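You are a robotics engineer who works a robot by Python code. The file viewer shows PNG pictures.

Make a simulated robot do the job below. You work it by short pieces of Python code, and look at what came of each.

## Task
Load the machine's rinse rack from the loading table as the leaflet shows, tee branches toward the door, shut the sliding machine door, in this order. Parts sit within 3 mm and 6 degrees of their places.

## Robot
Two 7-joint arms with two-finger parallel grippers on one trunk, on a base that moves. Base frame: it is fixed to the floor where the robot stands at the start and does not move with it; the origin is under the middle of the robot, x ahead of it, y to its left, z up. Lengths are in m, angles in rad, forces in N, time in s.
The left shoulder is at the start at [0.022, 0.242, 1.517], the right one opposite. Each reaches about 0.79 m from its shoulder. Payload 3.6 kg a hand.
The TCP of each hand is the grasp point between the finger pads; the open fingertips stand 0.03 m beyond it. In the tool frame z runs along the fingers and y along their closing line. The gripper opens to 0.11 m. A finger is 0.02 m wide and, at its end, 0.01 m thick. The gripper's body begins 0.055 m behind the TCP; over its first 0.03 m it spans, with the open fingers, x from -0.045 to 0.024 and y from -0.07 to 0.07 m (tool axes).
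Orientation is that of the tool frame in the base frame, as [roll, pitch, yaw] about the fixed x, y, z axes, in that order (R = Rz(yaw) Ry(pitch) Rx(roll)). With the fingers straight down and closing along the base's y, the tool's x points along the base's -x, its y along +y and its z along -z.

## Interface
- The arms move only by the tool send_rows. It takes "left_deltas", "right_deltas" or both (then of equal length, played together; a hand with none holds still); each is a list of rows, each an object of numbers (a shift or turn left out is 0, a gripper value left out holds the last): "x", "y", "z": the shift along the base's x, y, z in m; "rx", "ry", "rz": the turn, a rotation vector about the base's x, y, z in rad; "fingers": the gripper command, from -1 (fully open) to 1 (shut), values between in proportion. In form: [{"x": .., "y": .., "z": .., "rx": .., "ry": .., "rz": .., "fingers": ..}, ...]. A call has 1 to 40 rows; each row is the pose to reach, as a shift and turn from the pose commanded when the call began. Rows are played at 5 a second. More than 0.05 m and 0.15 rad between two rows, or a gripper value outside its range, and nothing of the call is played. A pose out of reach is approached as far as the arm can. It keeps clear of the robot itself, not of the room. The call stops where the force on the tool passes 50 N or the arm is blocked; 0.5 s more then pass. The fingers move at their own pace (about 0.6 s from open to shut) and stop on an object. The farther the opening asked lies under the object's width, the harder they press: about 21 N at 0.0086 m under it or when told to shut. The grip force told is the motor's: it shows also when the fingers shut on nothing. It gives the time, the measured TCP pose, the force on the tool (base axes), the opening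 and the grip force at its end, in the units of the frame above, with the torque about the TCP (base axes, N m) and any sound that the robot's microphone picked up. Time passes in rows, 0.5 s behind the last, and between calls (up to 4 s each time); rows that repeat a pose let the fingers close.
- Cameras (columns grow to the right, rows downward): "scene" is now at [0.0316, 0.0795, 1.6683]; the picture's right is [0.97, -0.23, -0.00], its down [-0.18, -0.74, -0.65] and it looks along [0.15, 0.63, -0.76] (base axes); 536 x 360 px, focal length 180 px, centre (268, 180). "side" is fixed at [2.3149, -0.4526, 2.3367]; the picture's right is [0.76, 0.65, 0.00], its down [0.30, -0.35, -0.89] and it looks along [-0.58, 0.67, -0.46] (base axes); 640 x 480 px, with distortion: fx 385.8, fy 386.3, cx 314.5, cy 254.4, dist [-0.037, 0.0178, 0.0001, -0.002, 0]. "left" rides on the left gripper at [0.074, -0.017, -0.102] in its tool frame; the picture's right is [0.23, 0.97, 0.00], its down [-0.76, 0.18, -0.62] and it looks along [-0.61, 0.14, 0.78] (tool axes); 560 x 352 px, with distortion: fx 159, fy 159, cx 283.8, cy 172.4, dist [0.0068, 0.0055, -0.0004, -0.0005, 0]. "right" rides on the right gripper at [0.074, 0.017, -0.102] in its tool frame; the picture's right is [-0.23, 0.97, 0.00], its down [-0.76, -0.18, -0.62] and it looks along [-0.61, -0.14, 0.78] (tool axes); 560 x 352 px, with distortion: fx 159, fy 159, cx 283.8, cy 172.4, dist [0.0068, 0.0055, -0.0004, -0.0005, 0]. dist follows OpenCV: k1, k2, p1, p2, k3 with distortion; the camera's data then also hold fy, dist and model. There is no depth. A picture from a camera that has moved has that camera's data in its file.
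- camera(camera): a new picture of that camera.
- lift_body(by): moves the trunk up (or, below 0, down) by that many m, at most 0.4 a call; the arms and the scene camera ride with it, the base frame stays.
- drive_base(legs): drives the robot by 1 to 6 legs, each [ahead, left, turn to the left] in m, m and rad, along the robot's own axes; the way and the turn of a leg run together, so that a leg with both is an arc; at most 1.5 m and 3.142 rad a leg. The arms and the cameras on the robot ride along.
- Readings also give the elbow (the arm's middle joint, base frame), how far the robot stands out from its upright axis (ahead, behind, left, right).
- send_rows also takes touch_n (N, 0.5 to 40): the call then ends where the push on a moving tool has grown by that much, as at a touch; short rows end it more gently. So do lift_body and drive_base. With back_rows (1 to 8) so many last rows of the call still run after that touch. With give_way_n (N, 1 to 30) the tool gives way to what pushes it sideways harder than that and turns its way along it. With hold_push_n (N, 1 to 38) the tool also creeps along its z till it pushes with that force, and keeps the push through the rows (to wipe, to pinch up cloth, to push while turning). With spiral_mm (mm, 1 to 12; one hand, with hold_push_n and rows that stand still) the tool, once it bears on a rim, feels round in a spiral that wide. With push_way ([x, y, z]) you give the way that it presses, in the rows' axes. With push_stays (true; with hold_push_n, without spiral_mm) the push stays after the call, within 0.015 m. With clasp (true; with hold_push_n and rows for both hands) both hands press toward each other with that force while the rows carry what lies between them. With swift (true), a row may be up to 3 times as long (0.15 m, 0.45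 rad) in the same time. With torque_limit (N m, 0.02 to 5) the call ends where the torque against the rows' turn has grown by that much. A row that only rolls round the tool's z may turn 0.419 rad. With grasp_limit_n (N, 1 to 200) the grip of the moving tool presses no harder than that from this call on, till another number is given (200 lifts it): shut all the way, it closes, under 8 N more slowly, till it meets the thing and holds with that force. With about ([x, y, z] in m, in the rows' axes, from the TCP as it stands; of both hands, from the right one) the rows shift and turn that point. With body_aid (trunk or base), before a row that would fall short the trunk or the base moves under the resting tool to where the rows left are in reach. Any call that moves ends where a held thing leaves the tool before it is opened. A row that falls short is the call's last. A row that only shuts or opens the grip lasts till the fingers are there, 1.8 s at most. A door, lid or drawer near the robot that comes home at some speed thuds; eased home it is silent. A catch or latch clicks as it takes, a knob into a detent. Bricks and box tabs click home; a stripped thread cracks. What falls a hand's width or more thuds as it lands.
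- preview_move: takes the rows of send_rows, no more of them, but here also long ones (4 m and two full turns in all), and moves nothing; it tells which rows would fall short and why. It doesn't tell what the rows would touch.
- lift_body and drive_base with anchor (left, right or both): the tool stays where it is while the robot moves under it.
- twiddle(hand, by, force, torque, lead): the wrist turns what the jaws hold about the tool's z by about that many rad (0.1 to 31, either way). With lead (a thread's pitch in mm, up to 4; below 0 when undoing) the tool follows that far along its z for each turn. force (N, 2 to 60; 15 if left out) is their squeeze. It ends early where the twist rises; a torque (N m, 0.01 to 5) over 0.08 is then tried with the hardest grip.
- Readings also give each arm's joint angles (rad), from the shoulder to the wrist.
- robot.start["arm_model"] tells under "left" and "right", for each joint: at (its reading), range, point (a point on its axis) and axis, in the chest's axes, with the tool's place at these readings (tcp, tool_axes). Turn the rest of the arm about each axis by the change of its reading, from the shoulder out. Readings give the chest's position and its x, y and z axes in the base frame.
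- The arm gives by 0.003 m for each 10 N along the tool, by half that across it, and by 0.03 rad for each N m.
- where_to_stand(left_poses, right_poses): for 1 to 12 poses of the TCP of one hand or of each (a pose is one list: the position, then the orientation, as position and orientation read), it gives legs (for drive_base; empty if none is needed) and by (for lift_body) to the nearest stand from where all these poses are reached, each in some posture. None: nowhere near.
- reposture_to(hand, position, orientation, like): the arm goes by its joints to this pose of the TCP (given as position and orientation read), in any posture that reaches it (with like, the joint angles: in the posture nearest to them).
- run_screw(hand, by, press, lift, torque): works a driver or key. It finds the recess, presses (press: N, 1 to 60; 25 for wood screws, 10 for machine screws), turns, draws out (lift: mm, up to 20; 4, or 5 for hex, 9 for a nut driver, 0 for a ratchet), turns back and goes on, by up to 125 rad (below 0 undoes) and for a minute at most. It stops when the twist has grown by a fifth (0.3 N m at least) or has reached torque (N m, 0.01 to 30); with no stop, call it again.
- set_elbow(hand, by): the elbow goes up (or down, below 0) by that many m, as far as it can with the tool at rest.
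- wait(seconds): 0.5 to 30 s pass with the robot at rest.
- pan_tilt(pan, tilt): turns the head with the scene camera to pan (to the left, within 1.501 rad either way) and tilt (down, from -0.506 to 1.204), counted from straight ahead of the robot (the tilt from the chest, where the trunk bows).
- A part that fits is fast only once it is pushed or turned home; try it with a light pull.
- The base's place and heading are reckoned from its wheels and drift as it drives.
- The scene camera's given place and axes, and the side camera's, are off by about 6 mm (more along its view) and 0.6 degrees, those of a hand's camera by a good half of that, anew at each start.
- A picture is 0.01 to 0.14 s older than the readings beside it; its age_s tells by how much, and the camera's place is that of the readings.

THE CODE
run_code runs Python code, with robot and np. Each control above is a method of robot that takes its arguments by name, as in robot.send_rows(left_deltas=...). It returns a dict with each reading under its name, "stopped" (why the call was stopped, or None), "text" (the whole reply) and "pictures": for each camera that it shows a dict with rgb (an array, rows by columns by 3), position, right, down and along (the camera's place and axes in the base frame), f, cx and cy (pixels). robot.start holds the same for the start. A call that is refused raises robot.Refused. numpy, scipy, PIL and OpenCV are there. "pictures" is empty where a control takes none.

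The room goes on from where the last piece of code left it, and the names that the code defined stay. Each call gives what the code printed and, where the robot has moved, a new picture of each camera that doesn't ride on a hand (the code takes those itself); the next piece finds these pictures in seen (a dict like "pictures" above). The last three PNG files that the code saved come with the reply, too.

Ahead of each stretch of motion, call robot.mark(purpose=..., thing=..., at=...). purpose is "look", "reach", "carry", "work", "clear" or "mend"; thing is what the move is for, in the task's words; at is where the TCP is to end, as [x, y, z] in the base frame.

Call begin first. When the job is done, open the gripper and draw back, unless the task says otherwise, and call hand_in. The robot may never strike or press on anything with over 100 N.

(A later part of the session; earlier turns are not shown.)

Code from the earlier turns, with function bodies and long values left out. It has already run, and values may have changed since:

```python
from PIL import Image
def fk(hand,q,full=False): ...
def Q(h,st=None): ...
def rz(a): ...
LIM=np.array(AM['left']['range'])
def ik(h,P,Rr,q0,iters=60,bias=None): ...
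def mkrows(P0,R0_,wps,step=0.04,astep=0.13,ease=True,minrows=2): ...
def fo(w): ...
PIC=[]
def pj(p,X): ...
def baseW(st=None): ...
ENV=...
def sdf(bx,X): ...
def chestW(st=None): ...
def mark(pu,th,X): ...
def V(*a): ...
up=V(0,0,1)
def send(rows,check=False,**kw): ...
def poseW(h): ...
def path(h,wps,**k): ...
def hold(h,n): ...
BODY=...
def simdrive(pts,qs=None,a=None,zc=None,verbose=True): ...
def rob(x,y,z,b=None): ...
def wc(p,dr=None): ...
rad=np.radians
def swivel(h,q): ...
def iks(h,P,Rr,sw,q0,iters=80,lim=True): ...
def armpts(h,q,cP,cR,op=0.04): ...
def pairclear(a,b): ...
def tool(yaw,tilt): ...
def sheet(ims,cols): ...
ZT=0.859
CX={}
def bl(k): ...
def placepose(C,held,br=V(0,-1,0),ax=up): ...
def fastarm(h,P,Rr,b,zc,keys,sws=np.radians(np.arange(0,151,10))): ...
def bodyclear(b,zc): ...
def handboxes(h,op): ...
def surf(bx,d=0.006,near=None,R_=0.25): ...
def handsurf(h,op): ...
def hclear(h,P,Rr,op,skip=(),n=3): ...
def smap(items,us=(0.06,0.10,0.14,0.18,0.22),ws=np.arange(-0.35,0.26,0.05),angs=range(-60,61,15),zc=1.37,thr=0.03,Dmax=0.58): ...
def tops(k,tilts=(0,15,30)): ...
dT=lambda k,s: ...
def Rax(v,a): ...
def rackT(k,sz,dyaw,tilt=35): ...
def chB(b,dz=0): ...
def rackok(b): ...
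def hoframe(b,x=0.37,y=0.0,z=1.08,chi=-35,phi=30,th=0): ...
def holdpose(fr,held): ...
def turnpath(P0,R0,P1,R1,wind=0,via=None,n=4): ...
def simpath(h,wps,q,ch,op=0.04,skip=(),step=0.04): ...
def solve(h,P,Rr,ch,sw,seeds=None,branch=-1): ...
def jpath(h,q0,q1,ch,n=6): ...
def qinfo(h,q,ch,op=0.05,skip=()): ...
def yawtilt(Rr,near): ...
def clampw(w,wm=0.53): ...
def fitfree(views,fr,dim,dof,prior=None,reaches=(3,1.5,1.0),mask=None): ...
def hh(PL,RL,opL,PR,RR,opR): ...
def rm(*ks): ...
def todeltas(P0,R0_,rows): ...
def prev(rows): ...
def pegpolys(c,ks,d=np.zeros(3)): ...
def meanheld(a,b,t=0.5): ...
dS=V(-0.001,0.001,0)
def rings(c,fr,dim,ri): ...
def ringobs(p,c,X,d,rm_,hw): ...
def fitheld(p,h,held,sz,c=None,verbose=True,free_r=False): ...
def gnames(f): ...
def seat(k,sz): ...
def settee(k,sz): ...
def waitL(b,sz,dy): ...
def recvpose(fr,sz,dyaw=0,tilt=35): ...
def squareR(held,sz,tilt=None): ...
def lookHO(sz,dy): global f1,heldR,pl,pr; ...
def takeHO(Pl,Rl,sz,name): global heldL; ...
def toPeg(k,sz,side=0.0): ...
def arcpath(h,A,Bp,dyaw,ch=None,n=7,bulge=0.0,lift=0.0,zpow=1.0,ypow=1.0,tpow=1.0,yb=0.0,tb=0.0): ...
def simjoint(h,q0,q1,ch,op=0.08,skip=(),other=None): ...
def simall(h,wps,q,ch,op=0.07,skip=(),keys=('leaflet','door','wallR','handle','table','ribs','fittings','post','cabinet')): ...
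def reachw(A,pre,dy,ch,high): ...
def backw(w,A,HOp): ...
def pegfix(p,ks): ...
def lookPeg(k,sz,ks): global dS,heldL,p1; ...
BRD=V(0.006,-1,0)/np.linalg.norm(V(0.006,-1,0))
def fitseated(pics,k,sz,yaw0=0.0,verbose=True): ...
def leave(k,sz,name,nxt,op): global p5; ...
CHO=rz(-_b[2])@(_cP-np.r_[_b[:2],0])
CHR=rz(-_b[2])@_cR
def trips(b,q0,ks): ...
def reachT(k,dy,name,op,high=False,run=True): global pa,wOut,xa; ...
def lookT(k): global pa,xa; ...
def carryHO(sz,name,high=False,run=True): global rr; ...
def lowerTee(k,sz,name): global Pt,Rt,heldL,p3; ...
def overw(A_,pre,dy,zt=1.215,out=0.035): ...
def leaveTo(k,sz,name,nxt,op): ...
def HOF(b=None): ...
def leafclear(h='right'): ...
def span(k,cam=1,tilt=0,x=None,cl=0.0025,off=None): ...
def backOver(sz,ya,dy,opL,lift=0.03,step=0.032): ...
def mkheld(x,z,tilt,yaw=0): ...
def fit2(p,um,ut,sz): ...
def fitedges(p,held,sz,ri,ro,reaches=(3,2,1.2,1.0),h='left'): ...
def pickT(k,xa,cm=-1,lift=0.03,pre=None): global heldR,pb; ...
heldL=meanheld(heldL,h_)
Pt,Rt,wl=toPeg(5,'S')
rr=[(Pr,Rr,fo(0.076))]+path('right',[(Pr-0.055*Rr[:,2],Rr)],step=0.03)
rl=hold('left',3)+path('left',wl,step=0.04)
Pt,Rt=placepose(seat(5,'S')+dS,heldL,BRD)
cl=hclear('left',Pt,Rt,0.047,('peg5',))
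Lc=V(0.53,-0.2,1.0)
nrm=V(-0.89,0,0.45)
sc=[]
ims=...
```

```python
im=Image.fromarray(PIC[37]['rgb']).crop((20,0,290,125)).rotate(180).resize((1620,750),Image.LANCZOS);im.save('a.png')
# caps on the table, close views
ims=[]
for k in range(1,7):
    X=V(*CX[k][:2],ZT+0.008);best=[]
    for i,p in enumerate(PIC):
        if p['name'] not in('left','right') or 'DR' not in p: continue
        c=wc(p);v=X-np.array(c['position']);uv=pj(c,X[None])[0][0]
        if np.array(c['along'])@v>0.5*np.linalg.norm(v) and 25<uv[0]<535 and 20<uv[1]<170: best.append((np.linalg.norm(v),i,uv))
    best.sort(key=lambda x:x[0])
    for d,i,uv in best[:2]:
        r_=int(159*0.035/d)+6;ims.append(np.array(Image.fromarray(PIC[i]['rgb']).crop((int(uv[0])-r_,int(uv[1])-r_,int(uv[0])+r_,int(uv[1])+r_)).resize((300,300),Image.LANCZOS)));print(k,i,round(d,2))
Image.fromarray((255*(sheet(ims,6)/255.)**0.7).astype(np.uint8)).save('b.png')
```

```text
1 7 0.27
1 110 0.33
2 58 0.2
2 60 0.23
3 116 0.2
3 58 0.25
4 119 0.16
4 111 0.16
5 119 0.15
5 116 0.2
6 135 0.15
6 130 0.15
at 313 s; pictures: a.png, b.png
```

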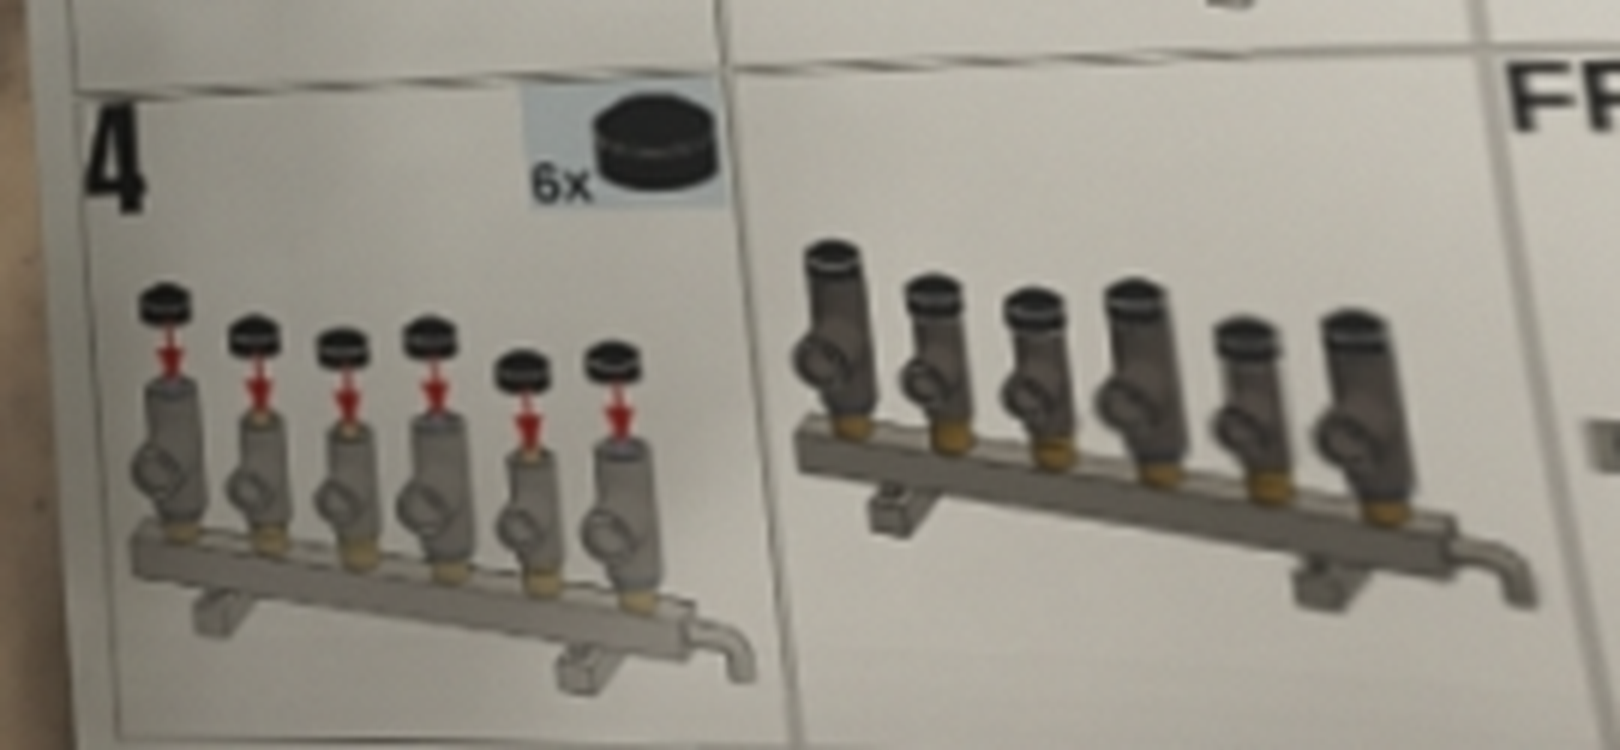

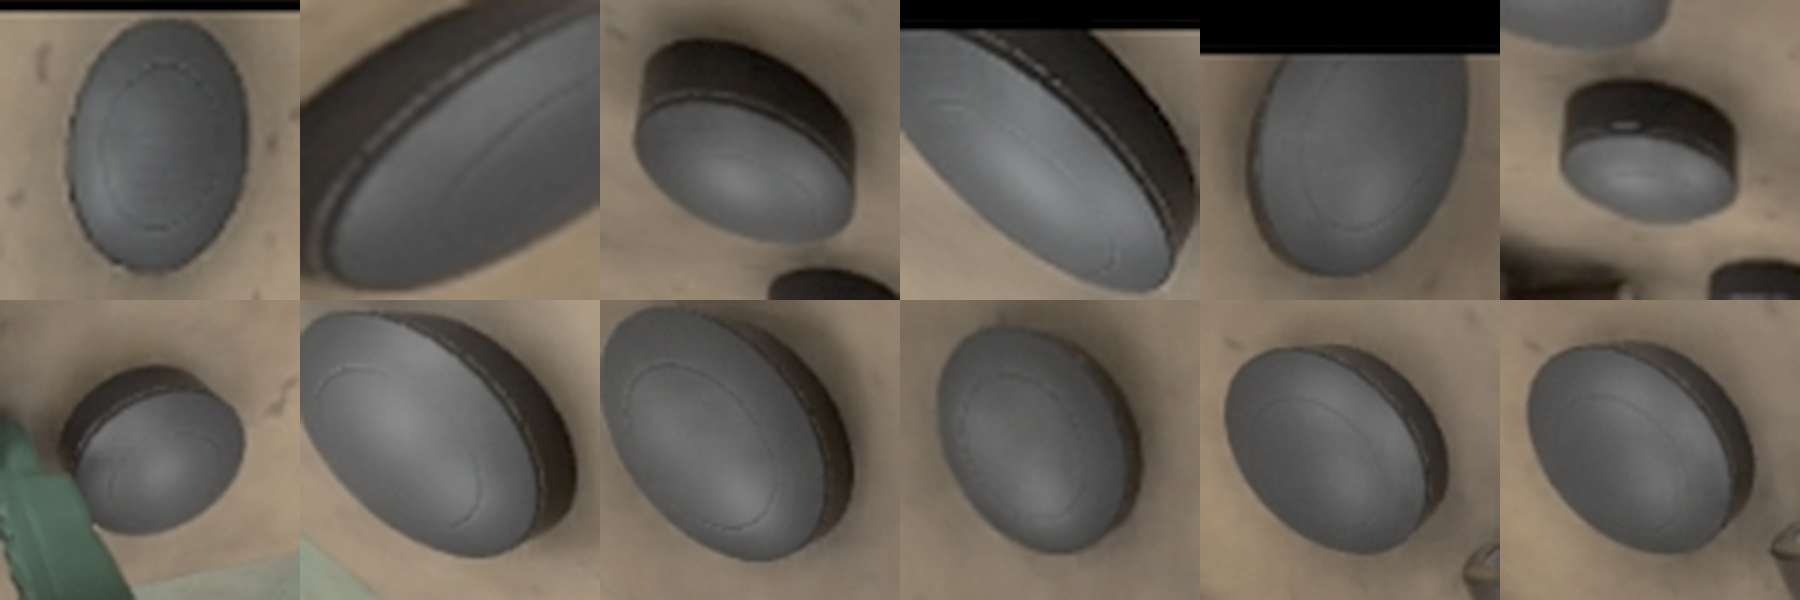

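```python
print(BODY.min(0),BODY.max(0));
for k in ('ribs','bar0','bar1','bar2','sill','leg0','plate','fittings','tank','cabinet','post','door','wallR'): print(k,ENV[k])
def cappose(xy,z0,yaw,tilt,xc=0.002,gap=0.002):
    """TCP pose for a cap whose underside centre is at (xy,z0)"""
    Rr=tool(yaw,tilt);zc=(0.03*np.cos(tilt)+(0.01-xc)*np.sin(tilt)-(0.008-gap))/np.cos(tilt)
    return V(xy[0],xy[1],z0+0.008)-Rr@V(xc,0,zc),Rr
import time;t0=time.time()
HC={}
for h in ('left','right'):
    for k in range(1,7):
        for ti in (15,25):
            ok=[]
            for ya in range(-90,121,15):
                P,Rr=cappose(CX[k],ZT,rad(ya),rad(ti));c_=hclear(h,P,Rr,0.056,('table','C%d'%k))
                wr=P-0.1897*Rr[:,2];dw=min(sdf(ENV[e],wr[None])[0] for e in ('leaflet','ribs'))-0.056
                HC[h,k,ti,ya]=min(c_[0][0]+(0.012 if c_[0][1][0]=='C' or c_[0][1]=='plate' else 0),dw)
                if HC[h,k,ti,ya]>0.02: ok.append(ya)
            print(h,k,ti,ok)
print(time.time()-t0)
```

```text
[-0.3  -0.26  0.15] [0.2  0.26 0.15]
ribs (array([ 0.5  , -0.34 ,  0.858]), array([ 0.6 , -0.06,  0.96]), None, None)
bar0 (array([0.44, 0.26, 0.1 ]), array([0.785, 0.31 , 0.35 ]), None, None)
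bar1 (array([ 0.44 , -0.425,  0.1  ]), array([ 0.785, -0.375,  0.35 ]), None, None)
bar2 (array([ 0.76, -0.4 ,  0.1 ]), array([0.81 , 0.283, 0.35 ]), None, None)
sill (array([-0.47,  0.57,  0.  ]), array([0.95 , 0.675, 0.94 ]), None, None)
leg0 (array([0.41 , 0.253, 0.   ]), array([0.47 , 0.313, 0.82 ]), None, None)
plate (array([0.56 , 0.135, 0.859]), array([0.655 , 0.277 , 0.8795]), None, None)
fittings (array([0.76, 0.55, 1.15]), array([0.9 , 0.65, 1.56]), None, None)
tank (array([-1.8, -0.6,  0. ]), array([-0.665,  0.56 ,  1.04 ]), None, None)
cabinet (array([-1.4  ,  0.595,  0.   ]), array([-0.47,  1.  ,  1.95]), None, None)
post (array([-0.458,  0.652,  0.9  ]), array([-0.406,  0.682,  2.2  ]), None, None)
door (array([0.053, 0.629, 0.92 ]), array([0.7  , 0.659, 2.2  ]), None, None)
wallR (array([0.085, 0.65 , 0.9  ]), array([1.  , 0.69, 2.2 ]), None, None)
left 1 15 [-90, -75, -60, -45, -30, -15, 0, 15, 30, 45, 60, 75, 90, 105, 120]
left 1 25 [-90, -75, -60, -45, -30, -15, 0, 15, 30, 45, 60, 75, 90, 105, 120]
left 2 15 [-90, -45, -30]
left 2 25 [-90, -45, -30]
left 3 15 [-90, -60, -45, -30, -15, 90]
left 3 25 [-90, -45, -30, 90]
left 4 15 [-90, -75, -60, -45, -30, -15, 0, 15, 30, 45, 60, 75, 90, 105, 120]
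left 4 25 [-90, -75, -60, -45, -30, -15, 0, 15, 30, 45, 60, 75, 90, 105, 120]
left 5 15 [-90, -75, 90, 105, 120]
left 5 25 [-90, -75, 90, 105, 120]
left 6 15 [-90, -75, -60, -45, -30, -15, 0, 15, 30, 45, 60, 75, 90, 105, 120]
left 6 25 [-90, -75, -60, -45, 30, 45, 60, 75, 90, 105, 120]
right 1 15 [-90, -75, -60, -45, -30, -15, 0, 15, 30, 45, 60, 75, 90, 105, 120]
right 1 25 [-90, -75, -60, -45, -30, -15, 0, 15, 30, 45, 60, 75, 90, 105, 120]
right 2 15 [-90, -45, -30]
right 2 25 [-90, -45, -30]
right 3 15 [-90, -60, -45, -30, -15, 60, 90]
right 3 25 [-90, -45, -30, 90]
right 4 15 [-90, -75, -60, -45, -30, -15, 0, 15, 30, 45, 60, 75, 90, 105, 120]
right 4 25 [-90, -75, -60, -45, -30, -15, 0, 15, 30, 45, 60, 75, 90, 105, 120]
right 5 15 [-90, -75, 90, 105, 120]
right 5 25 [-90, -75, 90, 105, 120]
right 6 15 [-90, -75, -60, -45, -30, -15, 0, 15, 30, 45, 60, 75, 90, 105, 120]
right 6 25 [-90, -75, -60, -45, -30, 60, 75, 90, 105, 120]
2.4924778938293457
at 313 s; pictures: none, as the robot has not moved
```

```python
CK=['C%d'%k for k in range(1,7)]
HL={}
for k in range(2,7):
    for ti in (15,25):
        s=''
        for ya in range(-75,106,15):
            h='right';P,Rr=cappose(CX[k],ZT,rad(ya),rad(ti))
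            for h in ('left','right'):
                X,nm=handsurf(h,0.054);X=P+X@Rr.T;wr=P-0.1897*Rr[:,2]
                dl=min(min(sdf(ENV[e],X).min(),sdf(ENV[e],wr[None])[0]-0.056) for e in ('leaflet','ribs'));HL[h,k,ti,ya]=dl
            dn=min((np.sqrt(np.maximum(np.linalg.norm(X[:,:2]-CX[j][:2],axis=1)-0.018,0)**2+np.maximum(X[:,2]-ZT-0.017,0)**2).min(),j) for j in range(1,7) if j!=k)
            s+=' %d:%d/%d/%d(%d)'%(ya,1000*HL['left',k,ti,ya],1000*dl,1000*dn[0],dn[1])
        print(k,ti,s)
```

```text
2 15  -75:50/50/7(3) -60:43/43/13(3) -45:33/33/21(3) -30:21/21/29(3) -15:7/7/37(3) 0:-6/-6/35(3) 15:-20/-20/27(3) 30:-31/-31/19(3) 45:-35/-35/11(3) 60:-29/-29/7(3) 75:-17/-17/9(3) 90:-5/-5/8(3) 105:6/6/9(3)
2 25  -75:69/69/8(3) -60:55/55/13(3) -45:46/46/22(3) -30:36/36/30(3) -15:17/17/38(3) 0:-4/-4/35(3) 15:-27/-27/28(3) 30:-50/-50/19(3) 45:-55/-55/11(3) 60:-39/-39/7(3) 75:-20/-20/9(3) 90:0/-13/8(3) 105:20/18/7(3)
3 15  -75:74/74/9(2) -60:62/62/14(2) -45:49/49/22(2) -30:36/36/30(2) -15:24/24/38(2) 0:14/14/36(2) 15:9/9/28(2) 30:9/9/20(2) 45:14/16/12(2) 60:23/14/8(2) 75:37/17/9(2) 90:49/49/8(2) 105:61/61/7(2)
3 25  -75:98/98/7(2) -60:81/81/11(2) -45:60/60/19(2) -30:38/38/26(2) -15:15/15/34(2) 0:-4/-4/32(2) 15:-17/-17/25(2) 30:-12/-12/17(2) 45:-3/0/10(2) 60:10/-4/7(2) 75:34/11/9(2) 90:53/50/8(2) 105:61/61/8(2)
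4 15  -75:139/139/29(3) -60:126/126/30(3) -45:112/112/36(3) -30:100/100/45(3) -15:91/91/54(3) 0:85/85/61(3) 15:73/83/53(3) 30:78/78/45(3) 45:85/74/36(3) 60:105/79/30(3) 75:117/105/29(3) 90:131/131/32(3) 105:144/144/30(3)
4 25  -75:153/153/27(3) -60:132/132/27(3) -45:110/110/32(3) -30:89/89/40(3) -15:71/71/48(3) 0:59/59/55(2) 15:48/56/48(3) 30:52/52/40(3) 45:63/47/31(3) 60:92/63/27(3) 75:112/98/27(3) 90:127/127/32(3) 105:143/143/30(3)
5 15  -75:24/24/42(6) -60:15/15/51(6) -45:10/10/59(6) -30:4/4/54(3) -15:-5/0/54(6) 0:-5/-2/45(6) 15:-5/-5/37(6) 30:-5/-5/34(6) 45:-5/-5/34(6) 60:11/-5/33(6) 75:16/12/31(6) 90:27/27/34(6) 105:27/27/41(6)
5 25  -75:24/24/43(6) -60:11/11/52(6) -45:-4/-4/55(3) -30:-16/-16/52(3) -15:-24/-24/53(3) 0:-28/-27/45(6) 15:-28/-28/38(6) 30:-28/-28/34(6) 45:-18/-28/34(6) 60:1/-21/33(6) 75:11/6/29(6) 90:27/27/30(6) 105:31/31/37(6)
6 15  -75:90/90/41(5) -60:71/84/51(5) -45:40/76/59(5) -30:25/46/61(5) -15:22/32/54(5) 0:28/28/44(5) 15:32/22/36(5) 30:44/25/31(5) 45:64/38/32(5) 60:84/58/35(5) 75:90/86/33(5) 90:101/101/36(5) 105:101/101/42(5)
6 25  -75:85/85/37(5) -60:71/73/46(5) -45:35/59/53(5) -30:4/33/56(5) -15:0/8/49(5) 0:3/3/39(5) 15:8/0/32(5) 30:22/4/29(5) 45:45/19/31(5) 60:73/45/35(5) 75:85/79/33(5) 90:101/101/36(5) 105:105/105/43(5)
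at 313 s; pictures: none, as the robot has not moved
```

```python
t0=time.time()
OPT={}
for h in ('left','right'):
    for k in range(1,7):
        o=[]
        for ti in (10,20,32):
            for ya in range(-75,121,15):
                P,Rr=cappose(CX[k],ZT,rad(ya),rad(ti));X,nm=handsurf(h,0.054);X=P+X@Rr.T;wr=P-0.1897*Rr[:,2]
                dl=min(min(sdf(ENV[e],X).min(),sdf(ENV[e],wr[None])[0]-0.056) for e in ('leaflet','ribs'))
                if dl>0.02: o.append((ti,ya,P,Rr,dl))
        OPT[h,k]=o
STS=[(x,y,hd) for x in (0.14,0.17,0.20,0.23,0.25) for y in np.arange(-0.16,0.25,0.04) for hd in range(-30,71,10)]
STS=[s for s in STS if bodyclear(V(s[0],s[1],rad(s[2])),1.45)>0.028];print(len(STS),max(s[0] for s in STS))
def bestpick(h,k,s,zc):
    b=V(s[0],s[1],rad(s[2]));best=None;sg=1 if h=='left' else -1
    sh=np.r_[b[:2],zc]+rz(b[2])@V(0.034,0.242*sg,-0.003)
    for ti,ya,P,Rr,dl in OPT[h,k]:
        if abs(ya-s[2])>70: continue
        if np.linalg.norm(P-0.1897*Rr[:,2]-sh)>0.59: continue
        r_=fastarm(h,P,Rr,b,zc,('leaflet','door'))
        if r_ is None: continue
        sc=min(r_[0],dl,0.04)-0.00002*abs(ya-s[2])-0.00002*abs(r_[1]-50)
        if best is None or sc>best[0]: best=(round(sc,4),ti,ya,round(dl,3),r_)
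    return best
RES={}
for zc in (1.41,1.45,1.49):
    for s in STS:
        L={k:bestpick('left',k,s,zc) for k in (1,2,3,4)}
        if not any(L.values()): continue
        RES[s,zc]=(L,None)
print(len(RES),time.time()-t0)
```

```text
353 0.23
981 29.704813957214355
at 313 s; pictures: none, as the robot has not moved
```

```python
t0=time.time()
for (s,zc),(L,_) in list(RES.items()):
    RES[s,zc]=(L,{k:bestpick('right',k,s,zc) for k in (1,3,4,5,6)})
print(time.time()-t0)
for zc in (1.49,1.45,1.41):
    for kl in (1,2,3,4):
        for kr in (1,3,4,5,6):
            if kl==kr: continue
            c=[(min(L[kl][0],R_[kr][0]),s,L[kl][1:],R_[kr][1:]) for (s,z),(L,R_) in RES.items() if z==zc and L[kl] and R_[kr]]
            if c:
                m=max(c,key=lambda x:x[0])
                if m[0]>0.005: print(zc,kl,kr,sum(x[0]>0.015 for x in c),np.round(m[0],3),np.round(m[1],2),m[2],m[3])
```

```text
33.50035524368286
1.49 1 3 119 0.038 [ 0.14  0.24 10.  ] (10, 15, np.float64(0.177), (0.09, 50, 56, np.float64(0.566))) (32, -30, np.float64(0.045), (0.044, 0, 39, np.float64(0.585)))
1.49 1 4 91 0.04 [ 0.23 -0.12 60.  ] (32, 45, np.float64(0.121), (0.169, 50, 31, np.float64(0.585))) (10, 60, np.float64(0.088), (0.067, 70, 44, np.float64(0.561)))
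1.49 1 5 118 0.038 [ 0.23 -0.12 60.  ] (32, 45, np.float64(0.121), (0.169, 50, 31, np.float64(0.585))) (32, 120, np.float64(0.045), (0.062, 100, 33, np.float64(0.523)))
1.49 1 6 122 0.039 [ 0.23 -0.12 60.  ] (32, 45, np.float64(0.121), (0.169, 50, 31, np.float64(0.585))) (10, 60, np.float64(0.064), (0.063, 90, 38, np.float64(0.503)))
1.49 2 1 11 0.039 [  0.14   0.2  -20.  ] (32, -45, np.float64(0.048), (0.093, 50, 20, np.float64(0.589))) (32, 15, np.float64(0.172), (0.218, 50, 34, np.float64(0.583)))
1.49 2 3 4 0.035 [ 0.23 -0.04 30.  ] (32, -30, np.float64(0.039), (0.07, 50, 20, np.float64(0.588))) (20, 90, np.float64(0.05), (0.038, 140, 13, np.float64(0.562)))
1.49 2 4 2 0.037 [ 0.23 -0.04 30.  ] (32, -30, np.float64(0.039), (0.07, 50, 20, np.float64(0.588))) (32, 60, np.float64(0.057), (0.044, 150, 8, np.float64(0.584)))
1.49 2 5 10 0.024 [ 0.23 -0.12 30.  ] (32, -30, np.float64(0.039), (0.07, 50, 23, np.float64(0.584))) (20, 90, np.float64(0.027), (0.037, 140, 9, np.float64(0.547)))
1.49 2 6 13 0.038 [ 0.23 -0.08 20.  ] (20, -45, np.float64(0.042), (0.064, 50, 38, np.float64(0.577))) (10, 45, np.float64(0.046), (0.053, 150, 24, np.float64(0.587)))
1.49 3 6 1 0.022 [ 0.23  0.   10.  ] (32, -30, np.float64(0.045), (0.064, 50, 20, np.float64(0.587))) (20, 45, np.float64(0.03), (0.025, 150, 15, np.float64(0.584)))
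1.45 1 3 167 0.039 [ 0.23 -0.12 70.  ] (32, 45, np.float64(0.121), (0.169, 50, 35, np.float64(0.581))) (10, 90, np.float64(0.048), (0.061, 100, 38, np.float64(0.47)))
1.45 1 4 143 0.04 [ 0.23 -0.16 60.  ] (32, 60, np.float64(0.089), (0.142, 50, 44, np.float64(0.577))) (10, 60, np.float64(0.088), (0.065, 70, 50, np.float64(0.551)))
1.45 1 5 158 0.038 [ 0.23 -0.16 60.  ] (32, 60, np.float64(0.089), (0.142, 50, 44, np.float64(0.577))) (32, 120, np.float64(0.045), (0.073, 100, 31, np.float64(0.496)))
1.45 1 6 177 0.039 [ 0.23 -0.16 60.  ] (32, 60, np.float64(0.089), (0.142, 50, 44, np.float64(0.577))) (10, 60, np.float64(0.064), (0.071, 90, 43, np.float64(0.479)))
1.45 2 1 52 0.04 [  0.14   0.16 -20.  ] (20, -45, np.float64(0.042), (0.064, 50, 44, np.float64(0.559))) (32, 0, np.float64(0.185), (0.232, 50, 48, np.float64(0.588)))
1.45 2 3 24 0.037 [ 0.23 -0.04 30.  ] (32, -30, np.float64(0.039), (0.07, 50, 29, np.float64(0.559))) (20, 90, np.float64(0.05), (0.043, 130, 14, np.float64(0.533)))
1.45 2 4 20 0.038 [ 0.23  0.08 20.  ] (20, -45, np.float64(0.042), (0.064, 50, 40, np.float64(0.583))) (10, 15, np.float64(0.1), (0.06, 130, 31, np.float64(0.573)))
1.45 2 5 29 0.032 [ 0.23 -0.16 40.  ] (32, -30, np.float64(0.039), (0.07, 50, 31, np.float64(0.587))) (32, 105, np.float64(0.034), (0.063, 120, 15, np.float64(0.521)))
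1.45 2 6 39 0.038 [ 0.23 -0.08 20.  ] (20, -45, np.float64(0.042), (0.064, 50, 46, np.float64(0.549))) (10, 45, np.float64(0.046), (0.06, 130, 27, np.float64(0.56)))
1.45 3 1 16 0.04 [  0.14   0.16 -20.  ] (32, -30, np.float64(0.045), (0.064, 50, 30, np.float64(0.583))) (32, 0, np.float64(0.185), (0.232, 50, 48, np.float64(0.588)))
1.45 3 4 2 0.038 [ 0.23  0.   20.  ] (32, -30, np.float64(0.045), (0.064, 50, 25, np.float64(0.585))) (20, 45, np.float64(0.061), (0.046, 150, 15, np.float64(0.58)))
1.45 3 5 4 0.024 [ 0.23 -0.12 20.  ] (32, -30, np.float64(0.045), (0.064, 50, 29, np.float64(0.571))) (20, 90, np.float64(0.027), (0.031, 140, 15, np.float64(0.547)))
1.45 3 6 10 0.038 [ 0.23 -0.08 20.  ] (32, -30, np.float64(0.045), (0.064, 50, 28, np.float64(0.573))) (10, 45, np.float64(0.046), (0.06, 130, 27, np.float64(0.56)))
1.45 4 1 2 0.039 [  0.2    0.04 -10.  ] (32, -15, np.float64(0.063), (0.07, 50, 29, np.float64(0.588))) (32, 45, np.float64(0.143), (0.151, 50, 31, np.float64(0.587)))
1.45 4 6 0 0.008 [0.23 0.   0.  ] (32, -15, np.float64(0.063), (0.066, 50, 28, np.float64(0.587))) (20, 45, np.float64(0.03), (0.011, 150, 22, np.float64(0.588)))
1.41 1 3 197 0.039 [ 0.23 -0.16 70.  ] (32, 60, np.float64(0.089), (0.142, 50, 46, np.float64(0.579))) (10, 90, np.float64(0.048), (0.061, 90, 48, np.float64(0.458)))
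1.41 1 4 179 0.039 [ 0.2  -0.16 60.  ] (20, 60, np.float64(0.107), (0.168, 50, 51, np.float64(0.588))) (10, 60, np.float64(0.088), (0.062, 80, 51, np.float64(0.543)))
1.41 1 5 180 0.038 [ 0.23 -0.16 70.  ] (32, 60, np.float64(0.089), (0.142, 50, 46, np.float64(0.579))) (32, 120, np.float64(0.045), (0.067, 100, 34, np.float64(0.451)))
1.41 1 6 210 0.039 [ 0.23 -0.16 60.  ] (10, 60, np.float64(0.123), (0.191, 50, 58, np.float64(0.587))) (10, 60, np.float64(0.064), (0.07, 90, 48, np.float64(0.449)))
1.41 2 1 102 0.04 [  0.14   0.12 -20.  ] (20, -45, np.float64(0.042), (0.064, 50, 54, np.float64(0.514))) (32, 0, np.float64(0.185), (0.223, 50, 53, np.float64(0.587)))
1.41 2 3 61 0.039 [  0.17   0.24 -10.  ] (32, -45, np.float64(0.048), (0.093, 50, 36, np.float64(0.569))) (32, -30, np.float64(0.045), (0.042, 0, 51, np.float64(0.57)))
1.41 2 4 52 0.038 [ 0.23  0.08 20.  ] (20, -45, np.float64(0.042), (0.064, 50, 49, np.float64(0.558))) (10, 15, np.float64(0.1), (0.061, 120, 37, np.float64(0.548)))
1.41 2 5 58 0.032 [ 0.23 -0.16 40.  ] (32, -30, np.float64(0.039), (0.07, 50, 38, np.float64(0.561))) (32, 105, np.float64(0.034), (0.061, 110, 18, np.float64(0.492)))
1.41 2 6 80 0.038 [ 0.23 -0.12 20.  ] (20, -45, np.float64(0.042), (0.064, 50, 54, np.float64(0.521))) (10, 45, np.float64(0.046), (0.063, 130, 30, np.float64(0.547)))
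1.41 3 1 47 0.04 [  0.14   0.16 -20.  ] (32, -30, np.float64(0.045), (0.064, 50, 40, np.float64(0.556))) (20, -15, np.float64(0.187), (0.216, 50, 61, np.float64(0.586)))
1.41 3 4 14 0.039 [ 0.23 -0.04 30.  ] (32, -30, np.float64(0.045), (0.064, 50, 31, np.float64(0.581))) (10, 30, np.float64(0.091), (0.066, 110, 41, np.float64(0.561)))
1.41 3 5 14 0.024 [ 0.23 -0.12 20.  ] (32, -30, np.float64(0.045), (0.064, 50, 37, np.float64(0.545))) (10, 90, np.float64(0.027), (0.034, 130, 28, np.float64(0.531)))
1.41 3 6 26 0.038 [ 0.23 -0.12 30.  ] (32, -30, np.float64(0.045), (0.064, 50, 34, np.float64(0.576))) (10, 45, np.float64(0.046), (0.068, 110, 38, np.float64(0.514)))
1.41 4 1 9 0.04 [  0.2    0.04 -10.  ] (20, -15, np.float64(0.08), (0.075, 50, 47, np.float64(0.584))) (32, 15, np.float64(0.172), (0.18, 50, 53, np.float64(0.588)))
1.41 4 6 4 0.038 [ 0.23 -0.08 10.  ] (32, -15, np.float64(0.063), (0.062, 60, 31, np.float64(0.576))) (10, -15, np.float64(0.043), (0.041, 150, 34, np.float64(0.573)))
at 313 s; pictures: none, as the robot has not moved
```

```python
print(CHO,CHR,chestW())
print([np.degrees(swivel(h,Q(h))) for h in ('left','right')])
```

```text
[ 0.001  -0.0013  1.4902] [[ 1.     -0.0047  0.0075]
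 [ 0.0047  1.      0.0001]
 [-0.0075 -0.0001  1.    ]] (array([0.02  , 0.0812, 1.4897]), array([[ 0.1369, -0.9906,  0.001 ],
       [ 0.9906,  0.1369,  0.007 ],
       [-0.0071, -0.    ,  1.    ]]))
[np.float64(55.847238648458436), np.float64(40.53416269502401)]
at 313 s; pictures: none, as the robot has not moved
```

```python
settee(5,'S')
ZC=1.44;DZ=ZC-1.4902
def sim2(rows,q,b,dz=DZ,op=0.054,skip=(),ch=None,show_=2):
    cP,cR=ch or chB(b,dz);q=dict(q);n=max(len(v) for v in rows.values());worst={};pc=9;em=0;mg=(9,);dq=0;j6=9
    for i in range(n):
        pts={}
        for h in q:
            if h in rows and i<len(rows[h]):
                P,Rr,f=rows[h][i];q1,e=ik(h,cR.T@(P-cP),cR.T@Rr,q[h],30);em=max(em,e);dq=max(dq,np.abs(q1-q[h]).max());q[h]=q1
                m=np.minimum(q1-LIM[:,0],LIM[:,1]-q1);mg=min(mg,(round(float(m.min()),2),h[0]+str(m.argmin()+1)));j6=min(j6,abs(q1[5]))
            pts[h]=X,r_,nm=armpts(h,q[h],cP,cR,op)
            if h in rows and i<len(rows[h]):
                for k,bx in ENV.items():
                    if k in skip: continue
                    d=sdf(bx,X)-r_
                    if k=='table': d=d[:22]
                    j=d.argmin()
                    if (k,h) not in worst or d[j]<worst[k,h][0]: worst[k,h]=(round(float(d[j]),3),k,h[0],nm[j],i)
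        pc=min(pc,pairclear(pts['left'],pts['right']))
    print('  n%d e%.3f mg%s dq%.2f j6 %.2f pair %.3f'%(n,em,mg,dq,j6,pc),sorted(worst.values())[:show_],'sw',[int(np.degrees(swivel(h,q[h]))) for h in q],[np.round(q[h],1).tolist() for h in rows])
    return q
def fkW(h,q,b,dz=DZ):
    cP,cR=chB(b,dz);a=fk(h,q);return cP+cR@a[0],cR@a[1]
def rowsfrom(h,q,b,wps,dz=DZ,**k): return mkrows(*fkW(h,q[h],b,dz),wps,**k)
def setsw(h,q,sw):
    a=fk(h,q[h]);q=dict(q);s0=swivel(h,q[h])
    for s in np.linspace(s0,rad(sw),8)[1:]: q[h],e=iks(h,a[0],a[1],s,q[h],30)
    return q
def trav(h,b,dy,ti,x=0.36,y=0.18,z=1.19): return (rob(x,y if h=='left' else -y,z,b),tool(b[2]+rad(dy),rad(ti)))
b0=baseW();q0={h:Q(h) for h in ('left','right')}
P,R_=poseW('left')
rl=[(P,R_,fo(0.047))]+path('left',[(P-0.05*R_[:,2],R_),(P+V(-0.01,-0.11,0.10),R_),trav('left',b0,0,32,z=1.17)],step=0.045)
rr=path('right',[trav('right',b0,30,20,x=0.34,y=0.2,z=1.25)],step=0.045)
q1=sim2({'left':rl,'right':rr},q0,b0,0,op=0.047,skip=('R5','R5b','peg5'))
for T in [(0.2,-0.10,55),(0.18,-0.06,55),(0.16,-0.04,60),(0.16,0.0,60),(0.16,-0.02,65)]:
    b=V(T[0],T[1],rad(T[2]));print(T,round(bodyclear(b,ZC),3),simdrive([b],q1,b0,ZC,verbose=False)[:2])
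    Pl,Rl=cappose(CX[1],ZT,rad(35),rad(32));Pr,Rr=cappose(CX[5],ZT,rad(100),rad(20))
    for sw in (None,80,100):
        qq=q1 if sw is None else setsw('right',q1,sw)
        rows={'left':rowsfrom('left',qq,b,[(Pl-0.05*Rl[:,2],Rl),(Pl,Rl)]),'right':rowsfrom('right',qq,b,[(Pr+V(0.01,0,0.27),Rr),(Pr+V(0,0,0.05),Rr),(Pr,Rr)])}
        sim2(rows,qq,b,skip=('C1','C5'))
```

```text
n10 e0.016 mg(0.02, 'r4') dq0.46 j6 0.66 pair 0.161 [(0.011, 'R4', 'l', 'hand', 0), (0.012, 'R6', 'l', 'hand', 0)] sw [54, 62] [[0.4, 0.7, -0.9, 2.3, 0.9, -2.0, 1.7], [0.6, 0.9, -0.7, 2.4, 1.7, -2.1, 1.3]]
(0.2, -0.1, 55) 0.066 [(0.061, 'leaflet', 'right', 'hand', (0.2, -0.1, 0.96)), (0.066, 'table', 'body', 'column', (0.2, -0.1, 0.96))]
  n15 e0.000 mg(0.09, 'r4') dq0.53 j6 0.77 pair 0.280 [(0.021, 'leaflet', 'r', 'fore', 14), (0.028, 'ribs', 'r', 'hand', 14)] sw [52, 88] [[0.6, 0.1, -1.4, 1.0, 0.4, -0.9, 1.2], [-0.1, 0.9, -0.6, 1.5, 1.3, -0.8, -0.4]]
  n15 e0.000 mg(0.09, 'r4') dq0.27 j6 0.43 pair 0.280 [(0.028, 'ribs', 'r', 'hand', 14), (0.032, 'C6', 'r', 'hand', 14)] sw [52, 117] [[0.6, 0.1, -1.4, 1.0, 0.4, -0.9, 1.2], [0.5, 1.1, -1.5, 1.5, 1.3, -0.4, -0.2]]
  n15 e0.000 mg(0.09, 'r4') dq0.28 j6 0.17 pair 0.280 [(0.028, 'ribs', 'r', 'hand', 14), (0.032, 'C6', 'r', 'hand', 14)] sw [52, 138] [[0.6, 0.1, -1.4, 1.0, 0.4, -0.9, 1.2], [1.0, 1.1, -2.2, 1.5, 0.9, -0.2, 0.3]]
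(0.18, -0.06, 55) 0.086 [(0.086, 'table', 'body', 'column', (0.18, -0.06, 0.96)), (0.096, 'leaflet', 'right', 'upper', (0.1, 0.03, 1.24))]
  n17 e0.000 mg(0.08, 'r4') dq0.55 j6 0.60 pair 0.274 [(0.028, 'ribs', 'r', 'hand', 16), (0.032, 'C6', 'r', 'hand', 16)] sw [51, 107] [[0.6, -0.0, -1.5, 1.0, 0.4, -1.0, 1.3], [0.0, 1.1, -0.8, 1.5, 1.4, -0.6, -0.5]]
  n17 e0.000 mg(0.08, 'r4') dq0.26 j6 0.32 pair 0.274 [(0.028, 'ribs', 'r', 'hand', 16), (0.032, 'C6', 'r', 'hand', 16)] sw [51, 127] [[0.6, -0.0, -1.5, 1.0, 0.4, -1.0, 1.3], [0.5, 1.2, -1.6, 1.5, 1.5, -0.3, -0.4]]
  n17 e0.000 mg(0.08, 'r4') dq0.26 j6 0.01 pair 0.274 [(0.028, 'ribs', 'r', 'hand', 16), (0.032, 'C6', 'r', 'hand', 16)] sw [51, 149] [[0.6, -0.0, -1.5, 1.0, 0.4, -1.0, 1.3], [1.1, 1.1, -2.4, 1.5, 1.2, -0.0, -0.0]]
(0.16, -0.04, 60) 0.106 [(0.096, 'leaflet', 'right', 'upper', (0.1, 0.03, 1.24)), (0.106, 'table', 'body', 'column', (0.16, -0.04, 1.05))]
  n19 e0.000 mg(0.05, 'r4') dq0.49 j6 0.30 pair 0.272 [(0.028, 'ribs', 'r', 'hand', 18), (0.029, 'leaflet', 'r', 'hand', 4)] sw [53, 131] [[0.7, -0.2, -1.5, 0.7, 0.4, -0.9, 1.3], [0.1, 1.3, -1.2, 1.5, 1.7, -0.3, -0.7]]
  n19 e0.000 mg(0.05, 'r4') dq0.26 j6 0.16 pair 0.272 [(0.028, 'ribs', 'r', 'hand', 18), (0.029, 'leaflet', 'r', 'hand', 4)] sw [53, 141] [[0.7, -0.2, -1.5, 0.7, 0.4, -0.9, 1.3], [0.5, 1.3, -1.7, 1.5, 2.0, -0.2, -0.9]]
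  n19 e0.000 mg(0.02, 'r3') dq0.38 j6 0.09 pair 0.272 [(0.028, 'ribs', 'r', 'hand', 18), (0.029, 'leaflet', 'r', 'hand', 4)] sw [53, 145] [[0.7, -0.2, -1.5, 0.7, 0.4, -0.9, 1.3], [0.6, 1.3, -1.8, 1.5, 2.1, -0.1, -1.1]]
(0.16, 0.0, 60) 0.106 [(0.096, 'leaflet', 'right', 'upper', (0.11, 0.04, 1.21)), (0.106, 'table', 'body', 'column', (0.16, 0.0, 1.05))]
  n20 e0.000 mg(0.02, 'r4') dq0.59 j6 0.16 pair 0.272 [(0.028, 'ribs', 'r', 'hand', 19), (0.032, 'C6', 'r', 'hand', 19)] sw [52, 143] [[0.6, -0.3, -1.6, 0.8, 0.4, -1.0, 1.4], [0.2, 1.3, -1.3, 1.5, 2.2, -0.2, -1.3]]
  n20 e0.000 mg(0.02, 'r4') dq0.32 j6 0.12 pair 0.272 [(0.028, 'ribs', 'r', 'hand', 19), (0.032, 'C6', 'r', 'hand', 19)] sw [52, 148] [[0.6, -0.3, -1.6, 0.8, 0.4, -1.0, 1.4], [0.4, 1.3, -1.6, 1.5, 2.5, -0.1, -1.5]]
  n20 e0.002 mg(0.02, 'r3') dq0.53 j6 0.10 pair 0.272 [(0.028, 'ribs', 'r', 'hand', 19), (0.032, 'C6', 'r', 'hand', 19)] sw [52, 149] [[0.6, -0.3, -1.6, 0.8, 0.4, -1.0, 1.4], [0.4, 1.3, -1.7, 1.5, 2.7, -0.1, -1.7]]
(0.16, -0.02, 65) 0.106 [(0.097, 'leaflet', 'right', 'upper', (0.11, 0.03, 1.26)), (0.106, 'table', 'body', 'column', (0.16, -0.02, 1.13))]
  n21 e0.016 mg(0.02, 'r4') dq0.60 j6 0.06 pair 0.270 [(0.028, 'leaflet', 'r', 'hand', 5), (0.028, 'ribs', 'r', 'hand', 20)] sw [53, 148] [[0.6, -0.4, -1.6, 0.6, 0.4, -0.8, 1.3], [-0.0, 1.4, -1.2, 1.5, 2.5, -0.1, -1.5]]
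  n21 e0.015 mg(0.02, 'r4') dq0.68 j6 0.05 pair 0.270 [(0.028, 'leaflet', 'r', 'hand', 5), (0.028, 'ribs', 'r', 'hand', 20)] sw [53, 149] [[0.6, -0.4, -1.6, 0.6, 0.4, -0.8, 1.3], [0.0, 1.4, -1.2, 1.5, 2.5, -0.1, -1.5]]
  n21 e0.119 mg(0.02, 'r2') dq0.38 j6 0.82 pair 0.270 [(0.01, 'leaflet', 'r', 'fore', 20), (0.041, 'leg0', 'l', 'hand', 12)] sw [53, 64] [[0.6, -0.4, -1.6, 0.6, 0.4, -0.8, 1.3], [2.6, 2.5, -2.5, 1.5, 1.4, -1.3, -0.9]]
at 313 s; pictures: none, as the robot has not moved
```

```python
def sim1(h,rows,q,ch,keys,op=0.054):
    cP,cR=ch;em=0;mg=9;dq=0;j6=9;cl=(9,)
    for i,(P,Rr,f) in enumerate(rows):
        q1,e=ik(h,cR.T@(P-cP),cR.T@Rr,q,20);em=max(em,e);dq=max(dq,np.abs(q1-q).max());q=q1
        mg=min(mg,np.minimum(q-LIM[:,0],LIM[:,1]-q).min());j6=min(j6,-q[5]);X,r_,nm=armpts(h,q,cP,cR,op)
        for k in keys:
            d=sdf(ENV[k],X)-r_
            if k=='table': d=d[:22]
            j=d.argmin()
            if d[j]<cl[0]: cl=(round(float(d[j]),3),k,nm[j],i)
    sc=min(cl[0]/0.03,mg/0.15,j6/0.4,0.35/max(dq,1e-3),q[3]/0.5,1.2)-(em>0.001)*5
    return q,sc,(round(em,3),round(mg,2),round(j6,2),round(dq,2),cl,int(np.degrees(swivel(h,q))))
def pickpath(h,k,ya,ti,over=False,off=(0,0)):
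    P,Rr=cappose(CX[k],ZT,rad(ya),rad(ti),xc=0.002+0.002*(ti>25))
    if over: return [(V(P[0]+off[0],P[1]+off[1],1.16),Rr),(P+0.05*up,Rr),(P,Rr)]
    return [(P-0.055*Rr[:,2]+0.01*up,Rr),(P,Rr)]
rng=np.random.default_rng(0);out=[];t0=time.time()
while time.time()-t0<45:
    tv=(rng.choice([10,25,40]),rng.choice([20,30,40]),rng.choice([0.38,0.41,0.44]),rng.choice([0.1,0.15,0.2]),rng.choice([1.19,1.22]))
    T=(rng.choice([0.16,0.18,0.2,0.22]),rng.choice([-0.14,-0.11,-0.08,-0.05]),rng.choice([45,50,55,60]));b=V(T[0],T[1],rad(T[2]))
    pk=(rng.choice([90,100,110]),rng.choice([15,20,25,30]))
    if not bestpick('left',1,T,1.49): continue
    rr=path('right',[trav('right',b0,*tv)],step=0.045);q,s1,i1=sim1('right',rr,q0['right'],chestW(),('door','handle'))
    if s1<0.6: continue
    rr=mkrows(*fkW('right',q,b,0),pickpath('right',5,*pk,over=True),step=0.045);q,s2,i2=sim1('right',rr,q,chB(b),('leaflet',))
    out.append((round(min(s1,s2),2),len(rr),np.array(tv).tolist(),np.array(T).tolist(),np.array(pk).tolist(),i1,i2))
out.sort(key=lambda x:-x[0]+0.005*x[1]);print(len(out))
for o in out[:12]: print(o)
```

```text
0
at 313 s; pictures: none, as the robot has not moved
```

```python
for tv in [(25,30,0.41,0.15,1.19),(40,40,0.44,0.1,1.19),(10,20,0.44,0.2,1.19),(25,20,0.38,0.2,1.19)]:
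    rr=path('right',[trav('right',b0,*tv)],step=0.045);print(tv,sim1('right',rr,q0['right'],chestW(),('door','handle')))
print(LIM,q0)
```

```text
(25, 30, 0.41, 0.15, 1.19) (array([ 0.4754,  0.6417, -0.7408,  2.167 ,  1.1561, -1.8257,  1.0993]), np.float64(0.32842807938537594), (np.float64(0.0), np.float64(0.05), np.float64(1.32), np.float64(0.1), (0.132, 'door', 'hand', 6), 49))
(40, 40, 0.44, 0.1, 1.19) (array([ 0.5378,  0.6121, -0.8235,  2.0455,  1.0517, -1.4341,  0.7071]), np.float64(0.5625856218011431), (np.float64(0.0), np.float64(0.08), np.float64(1.29), np.float64(0.12), (0.086, 'door', 'hand', 4), 51))
(10, 20, 0.44, 0.2, 1.19) (array([ 0.5862,  0.6346, -0.7033,  1.9982,  1.3769, -2.0623,  1.3496]), np.float64(0.29792140684508384), (np.float64(0.0), np.float64(0.04), np.float64(1.33), np.float64(0.11), (0.116, 'door', 'hand', 8), 50))
(25, 20, 0.38, 0.2, 1.19) (array([ 0.5209,  0.8145, -0.7543,  2.2119,  1.4219, -1.919 ,  1.1682]), np.float64(0.2344111597152132), (np.float64(0.0), np.float64(0.04), np.float64(1.33), np.float64(0.12), (0.166, 'door', 'hand', 7), 59))
[[-1.1519  2.9671]
 [-0.4014  2.5656]
 [-2.5656  2.5656]
 [ 0.0349  2.5133]
 [-2.8623  2.8623]
 [-2.8623  2.8623]
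 [-3.002   3.002 ]] {'left': array([ 0.93 ,  0.031, -1.052,  0.354,  0.627, -0.702,  0.925]), 'right': array([ 0.234,  0.6  , -0.883,  2.471,  0.618, -1.25 ,  0.71 ])}
at 313 s; pictures: none, as the robot has not moved
```

```python
def sim1(h,rows,q,ch,keys,op=0.054,i0=0):
    cP,cR=ch;em=0;mg=9;dq=0;j6=9;cl=(9,)
    for i,(P,Rr,f) in enumerate(rows):
        q1,e=ik(h,cR.T@(P-cP),cR.T@Rr,q,20);em=max(em,e);dq=max(dq,np.abs(q1-q).max());q=q1
        if i>=i0: mg=min(mg,np.minimum(q-LIM[:,0],LIM[:,1]-q).min())
        j6=min(j6,-q[5]);X,r_,nm=armpts(h,q,cP,cR,op)
        for k in keys:
            d=sdf(ENV[k],X)-r_
            if k=='table': d=d[:22]
            j=d.argmin()
            if d[j]<cl[0]: cl=(round(float(d[j]),3),k,nm[j],i)
    sc=min(cl[0]/0.03,mg/0.15,j6/0.4,0.35/max(dq,1e-3),q[3]/0.5,1.2)-(em>0.001)*5
    return q,float(sc),tuple(np.round([em,mg,j6,dq],2).tolist())+(cl,int(np.degrees(swivel(h,q))))
out=[];t0=time.time()
while time.time()-t0<45:
    tv=(rng.choice([10,25,40]),rng.choice([20,30,40]),rng.choice([0.38,0.41,0.44]),rng.choice([0.1,0.15,0.2]),rng.choice([1.19,1.22]))
    T=(rng.choice([0.16,0.18,0.2,0.22]),rng.choice([-0.14,-0.11,-0.08,-0.05]),rng.choice([45,50,55,60]));b=V(T[0],T[1],rad(T[2]))
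    pk=(rng.choice([90,100,110]),rng.choice([15,20,25,30]))
    if not bestpick('left',1,T,1.49): continue
    rr=path('right',[trav('right',b0,*tv)],step=0.045);q,s1,i1=sim1('right',rr,q0['right'],chestW(),('door','handle'),i0=3)
    if s1<0.6: continue
    rr=mkrows(*fkW('right',q,b,0),pickpath('right',5,*pk,over=True),step=0.045);q,s2,i2=sim1('right',rr,q,chB(b),('leaflet',))
    out.append((round(min(s1,s2),2),len(rr),np.array(tv).tolist(),np.array(T).tolist(),np.array(pk).tolist(),i1,i2))
out.sort(key=lambda x:-x[0]+0.005*x[1]);print(len(out))
for o in out[:12]: print(o)
```

```text
345
(1.07, 15, [40.0, 30.0, 0.44, 0.2, 1.22], [0.22, -0.08, 50.0], [110, 25], (0.0, 0.27, 1.3, 0.18, (0.102, 'door', 'hand', 5), 63), (0.0, 0.31, 0.72, 0.2, (0.032, 'leaflet', 'fore', 14), 88))
(1.07, 18, [40.0, 40.0, 0.44, 0.15, 1.22], [0.22, -0.08, 55.0], [100, 20], (0.0, 0.34, 1.28, 0.16, (0.093, 'door', 'hand', 4), 58), (0.0, 0.19, 0.57, 0.18, (0.032, 'leaflet', 'hand', 12), 100))
(1.07, 18, [40.0, 40.0, 0.44, 0.15, 1.22], [0.22, -0.11, 60.0], [110, 15], (0.0, 0.34, 1.28, 0.16, (0.093, 'door', 'hand', 4), 58), (0.0, 0.2, 0.71, 0.17, (0.032, 'leaflet', 'hand', 12), 97))
(1.03, 17, [40.0, 40.0, 0.44, 0.2, 1.22], [0.18, -0.08, 55.0], [110, 20], (0.0, 0.25, 1.23, 0.14, (0.1, 'door', 'hand', 5), 66), (0.0, 0.33, 0.7, 0.18, (0.031, 'leaflet', 'fore', 16), 96))
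(1.03, 18, [40.0, 40.0, 0.44, 0.15, 1.19], [0.22, -0.11, 60.0], [110, 20], (0.0, 0.29, 1.26, 0.11, (0.093, 'door', 'hand', 5), 58), (0.0, 0.24, 0.57, 0.17, (0.031, 'leaflet', 'hand', 4), 103))
(1.01, 15, [40.0, 30.0, 0.41, 0.2, 1.19], [0.22, -0.11, 55.0], [100, 30], (0.0, 0.23, 1.29, 0.15, (0.132, 'door', 'hand', 5), 65), (0.0, 0.26, 0.4, 0.24, (0.033, 'leaflet', 'hand', 9), 100))
(1.0, 15, [40.0, 30.0, 0.44, 0.2, 1.19], [0.2, -0.11, 55.0], [110, 15], (0.0, 0.31, 1.28, 0.17, (0.102, 'door', 'hand', 5), 63), (0.0, 0.36, 0.82, 0.16, (0.03, 'leaflet', 'hand', 9), 88))
(0.99, 15, [40.0, 20.0, 0.41, 0.2, 1.22], [0.22, -0.05, 50.0], [110, 30], (0.0, 0.18, 1.33, 0.19, (0.13, 'door', 'hand', 6), 63), (0.0, 0.25, 0.52, 0.35, (0.031, 'leaflet', 'fore', 14), 95))
(1.0, 18, [40.0, 20.0, 0.41, 0.15, 1.19], [0.22, -0.05, 55.0], [100, 15], (0.0, 0.22, 1.33, 0.16, (0.123, 'door', 'hand', 6), 57), (0.0, 0.18, 0.63, 0.23, (0.03, 'leaflet', 'hand', 12), 103))
(0.99, 17, [40.0, 20.0, 0.41, 0.2, 1.19], [0.22, -0.05, 55.0], [110, 25], (0.0, 0.2, 1.32, 0.17, (0.13, 'door', 'hand', 6), 63), (0.0, 0.23, 0.4, 0.29, (0.037, 'leaflet', 'hand', 11), 110))
(0.97, 15, [40.0, 40.0, 0.38, 0.2, 1.19], [0.22, -0.08, 55.0], [100, 25], (0.0, 0.15, 1.15, 0.1, (0.159, 'door', 'hand', 5), 71), (0.0, 0.19, 0.43, 0.21, (0.031, 'leaflet', 'hand', 9), 104))
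(0.98, 17, [40.0, 20.0, 0.44, 0.2, 1.19], [0.22, -0.08, 55.0], [100, 25], (0.0, 0.27, 1.31, 0.18, (0.1, 'door', 'hand', 6), 62), (0.0, 0.25, 0.39, 0.26, (0.033, 'leaflet', 'hand', 11), 108))
at 313 s; pictures: none, as the robot has not moved
```

```python
P,R_=poseW('left');tl=trav('left',b0,-5,32,x=0.38,y=0.11,z=1.10)
rl=[(P,R_,fo(0.046))]+path('left',[(P-0.05*R_[:,2],R_),(P+V(0,-0.105,0.085),R_),tl+(fo(0.056),)],step=0.045)
rr=hold('right',2)+path('right',[trav('right',b0,40,30,x=0.44,y=0.2,z=1.21)+(fo(0.056),)],step=0.04)
q1=sim2({'left':rl,'right':rr},q0,b0,0,op=0.047,skip=('R5','R5b','peg5'),show_=4)
T1=V(0.21,-0.085,rad(52));print(simdrive([T1],q1,b0,1.49,verbose=False)[:3])
rows={'left':rowsfrom('left',q1,T1,pickpath('left',1,40,32),dz=0),'right':rowsfrom('right',q1,T1,pickpath('right',5,108,20,True),dz=0)}
q2=sim2(rows,q1,T1,0,skip=('C1','C5'))
print(prev({'left':rl,'right':rr}))
```

```text
n9 e0.000 mg(0.05, 'r4') dq0.47 j6 0.66 pair 0.146 [(0.011, 'R4', 'l', 'hand', 0), (0.012, 'R6', 'l', 'hand', 0), (0.013, 'R4b', 'l', 'hand', 0), (0.014, 'R6b', 'l', 'hand', 0)] sw [47, 62] [[0.4, 0.5, -1.1, 2.0, 0.7, -1.8, 1.6], [0.6, 0.9, -0.8, 2.0, 1.4, -1.5, 0.6]]
[(0.056, 'table', 'body', 'column', (0.21, -0.08, 0.91)), (0.106, 'door', 'right', 'hand', (0.02, 0.08, 1.44)), (0.109, 'leaflet', 'right', 'hand', (0.2, -0.08, 0.93))]
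  n15 e0.000 mg(0.32, 'r4') dq0.25 j6 0.74 pair 0.225 [(0.03, 'ribs', 'r', 'hand', 14), (0.032, 'leaflet', 'r', 'fore', 14)] sw [51, 90] [[0.6, -0.0, -1.4, 0.8, 0.2, -0.8, 1.4], [0.1, 0.8, -0.8, 1.3, 1.4, -0.7, -0.7]]
every row is in reach
at 313 s; pictures: scene, side
```

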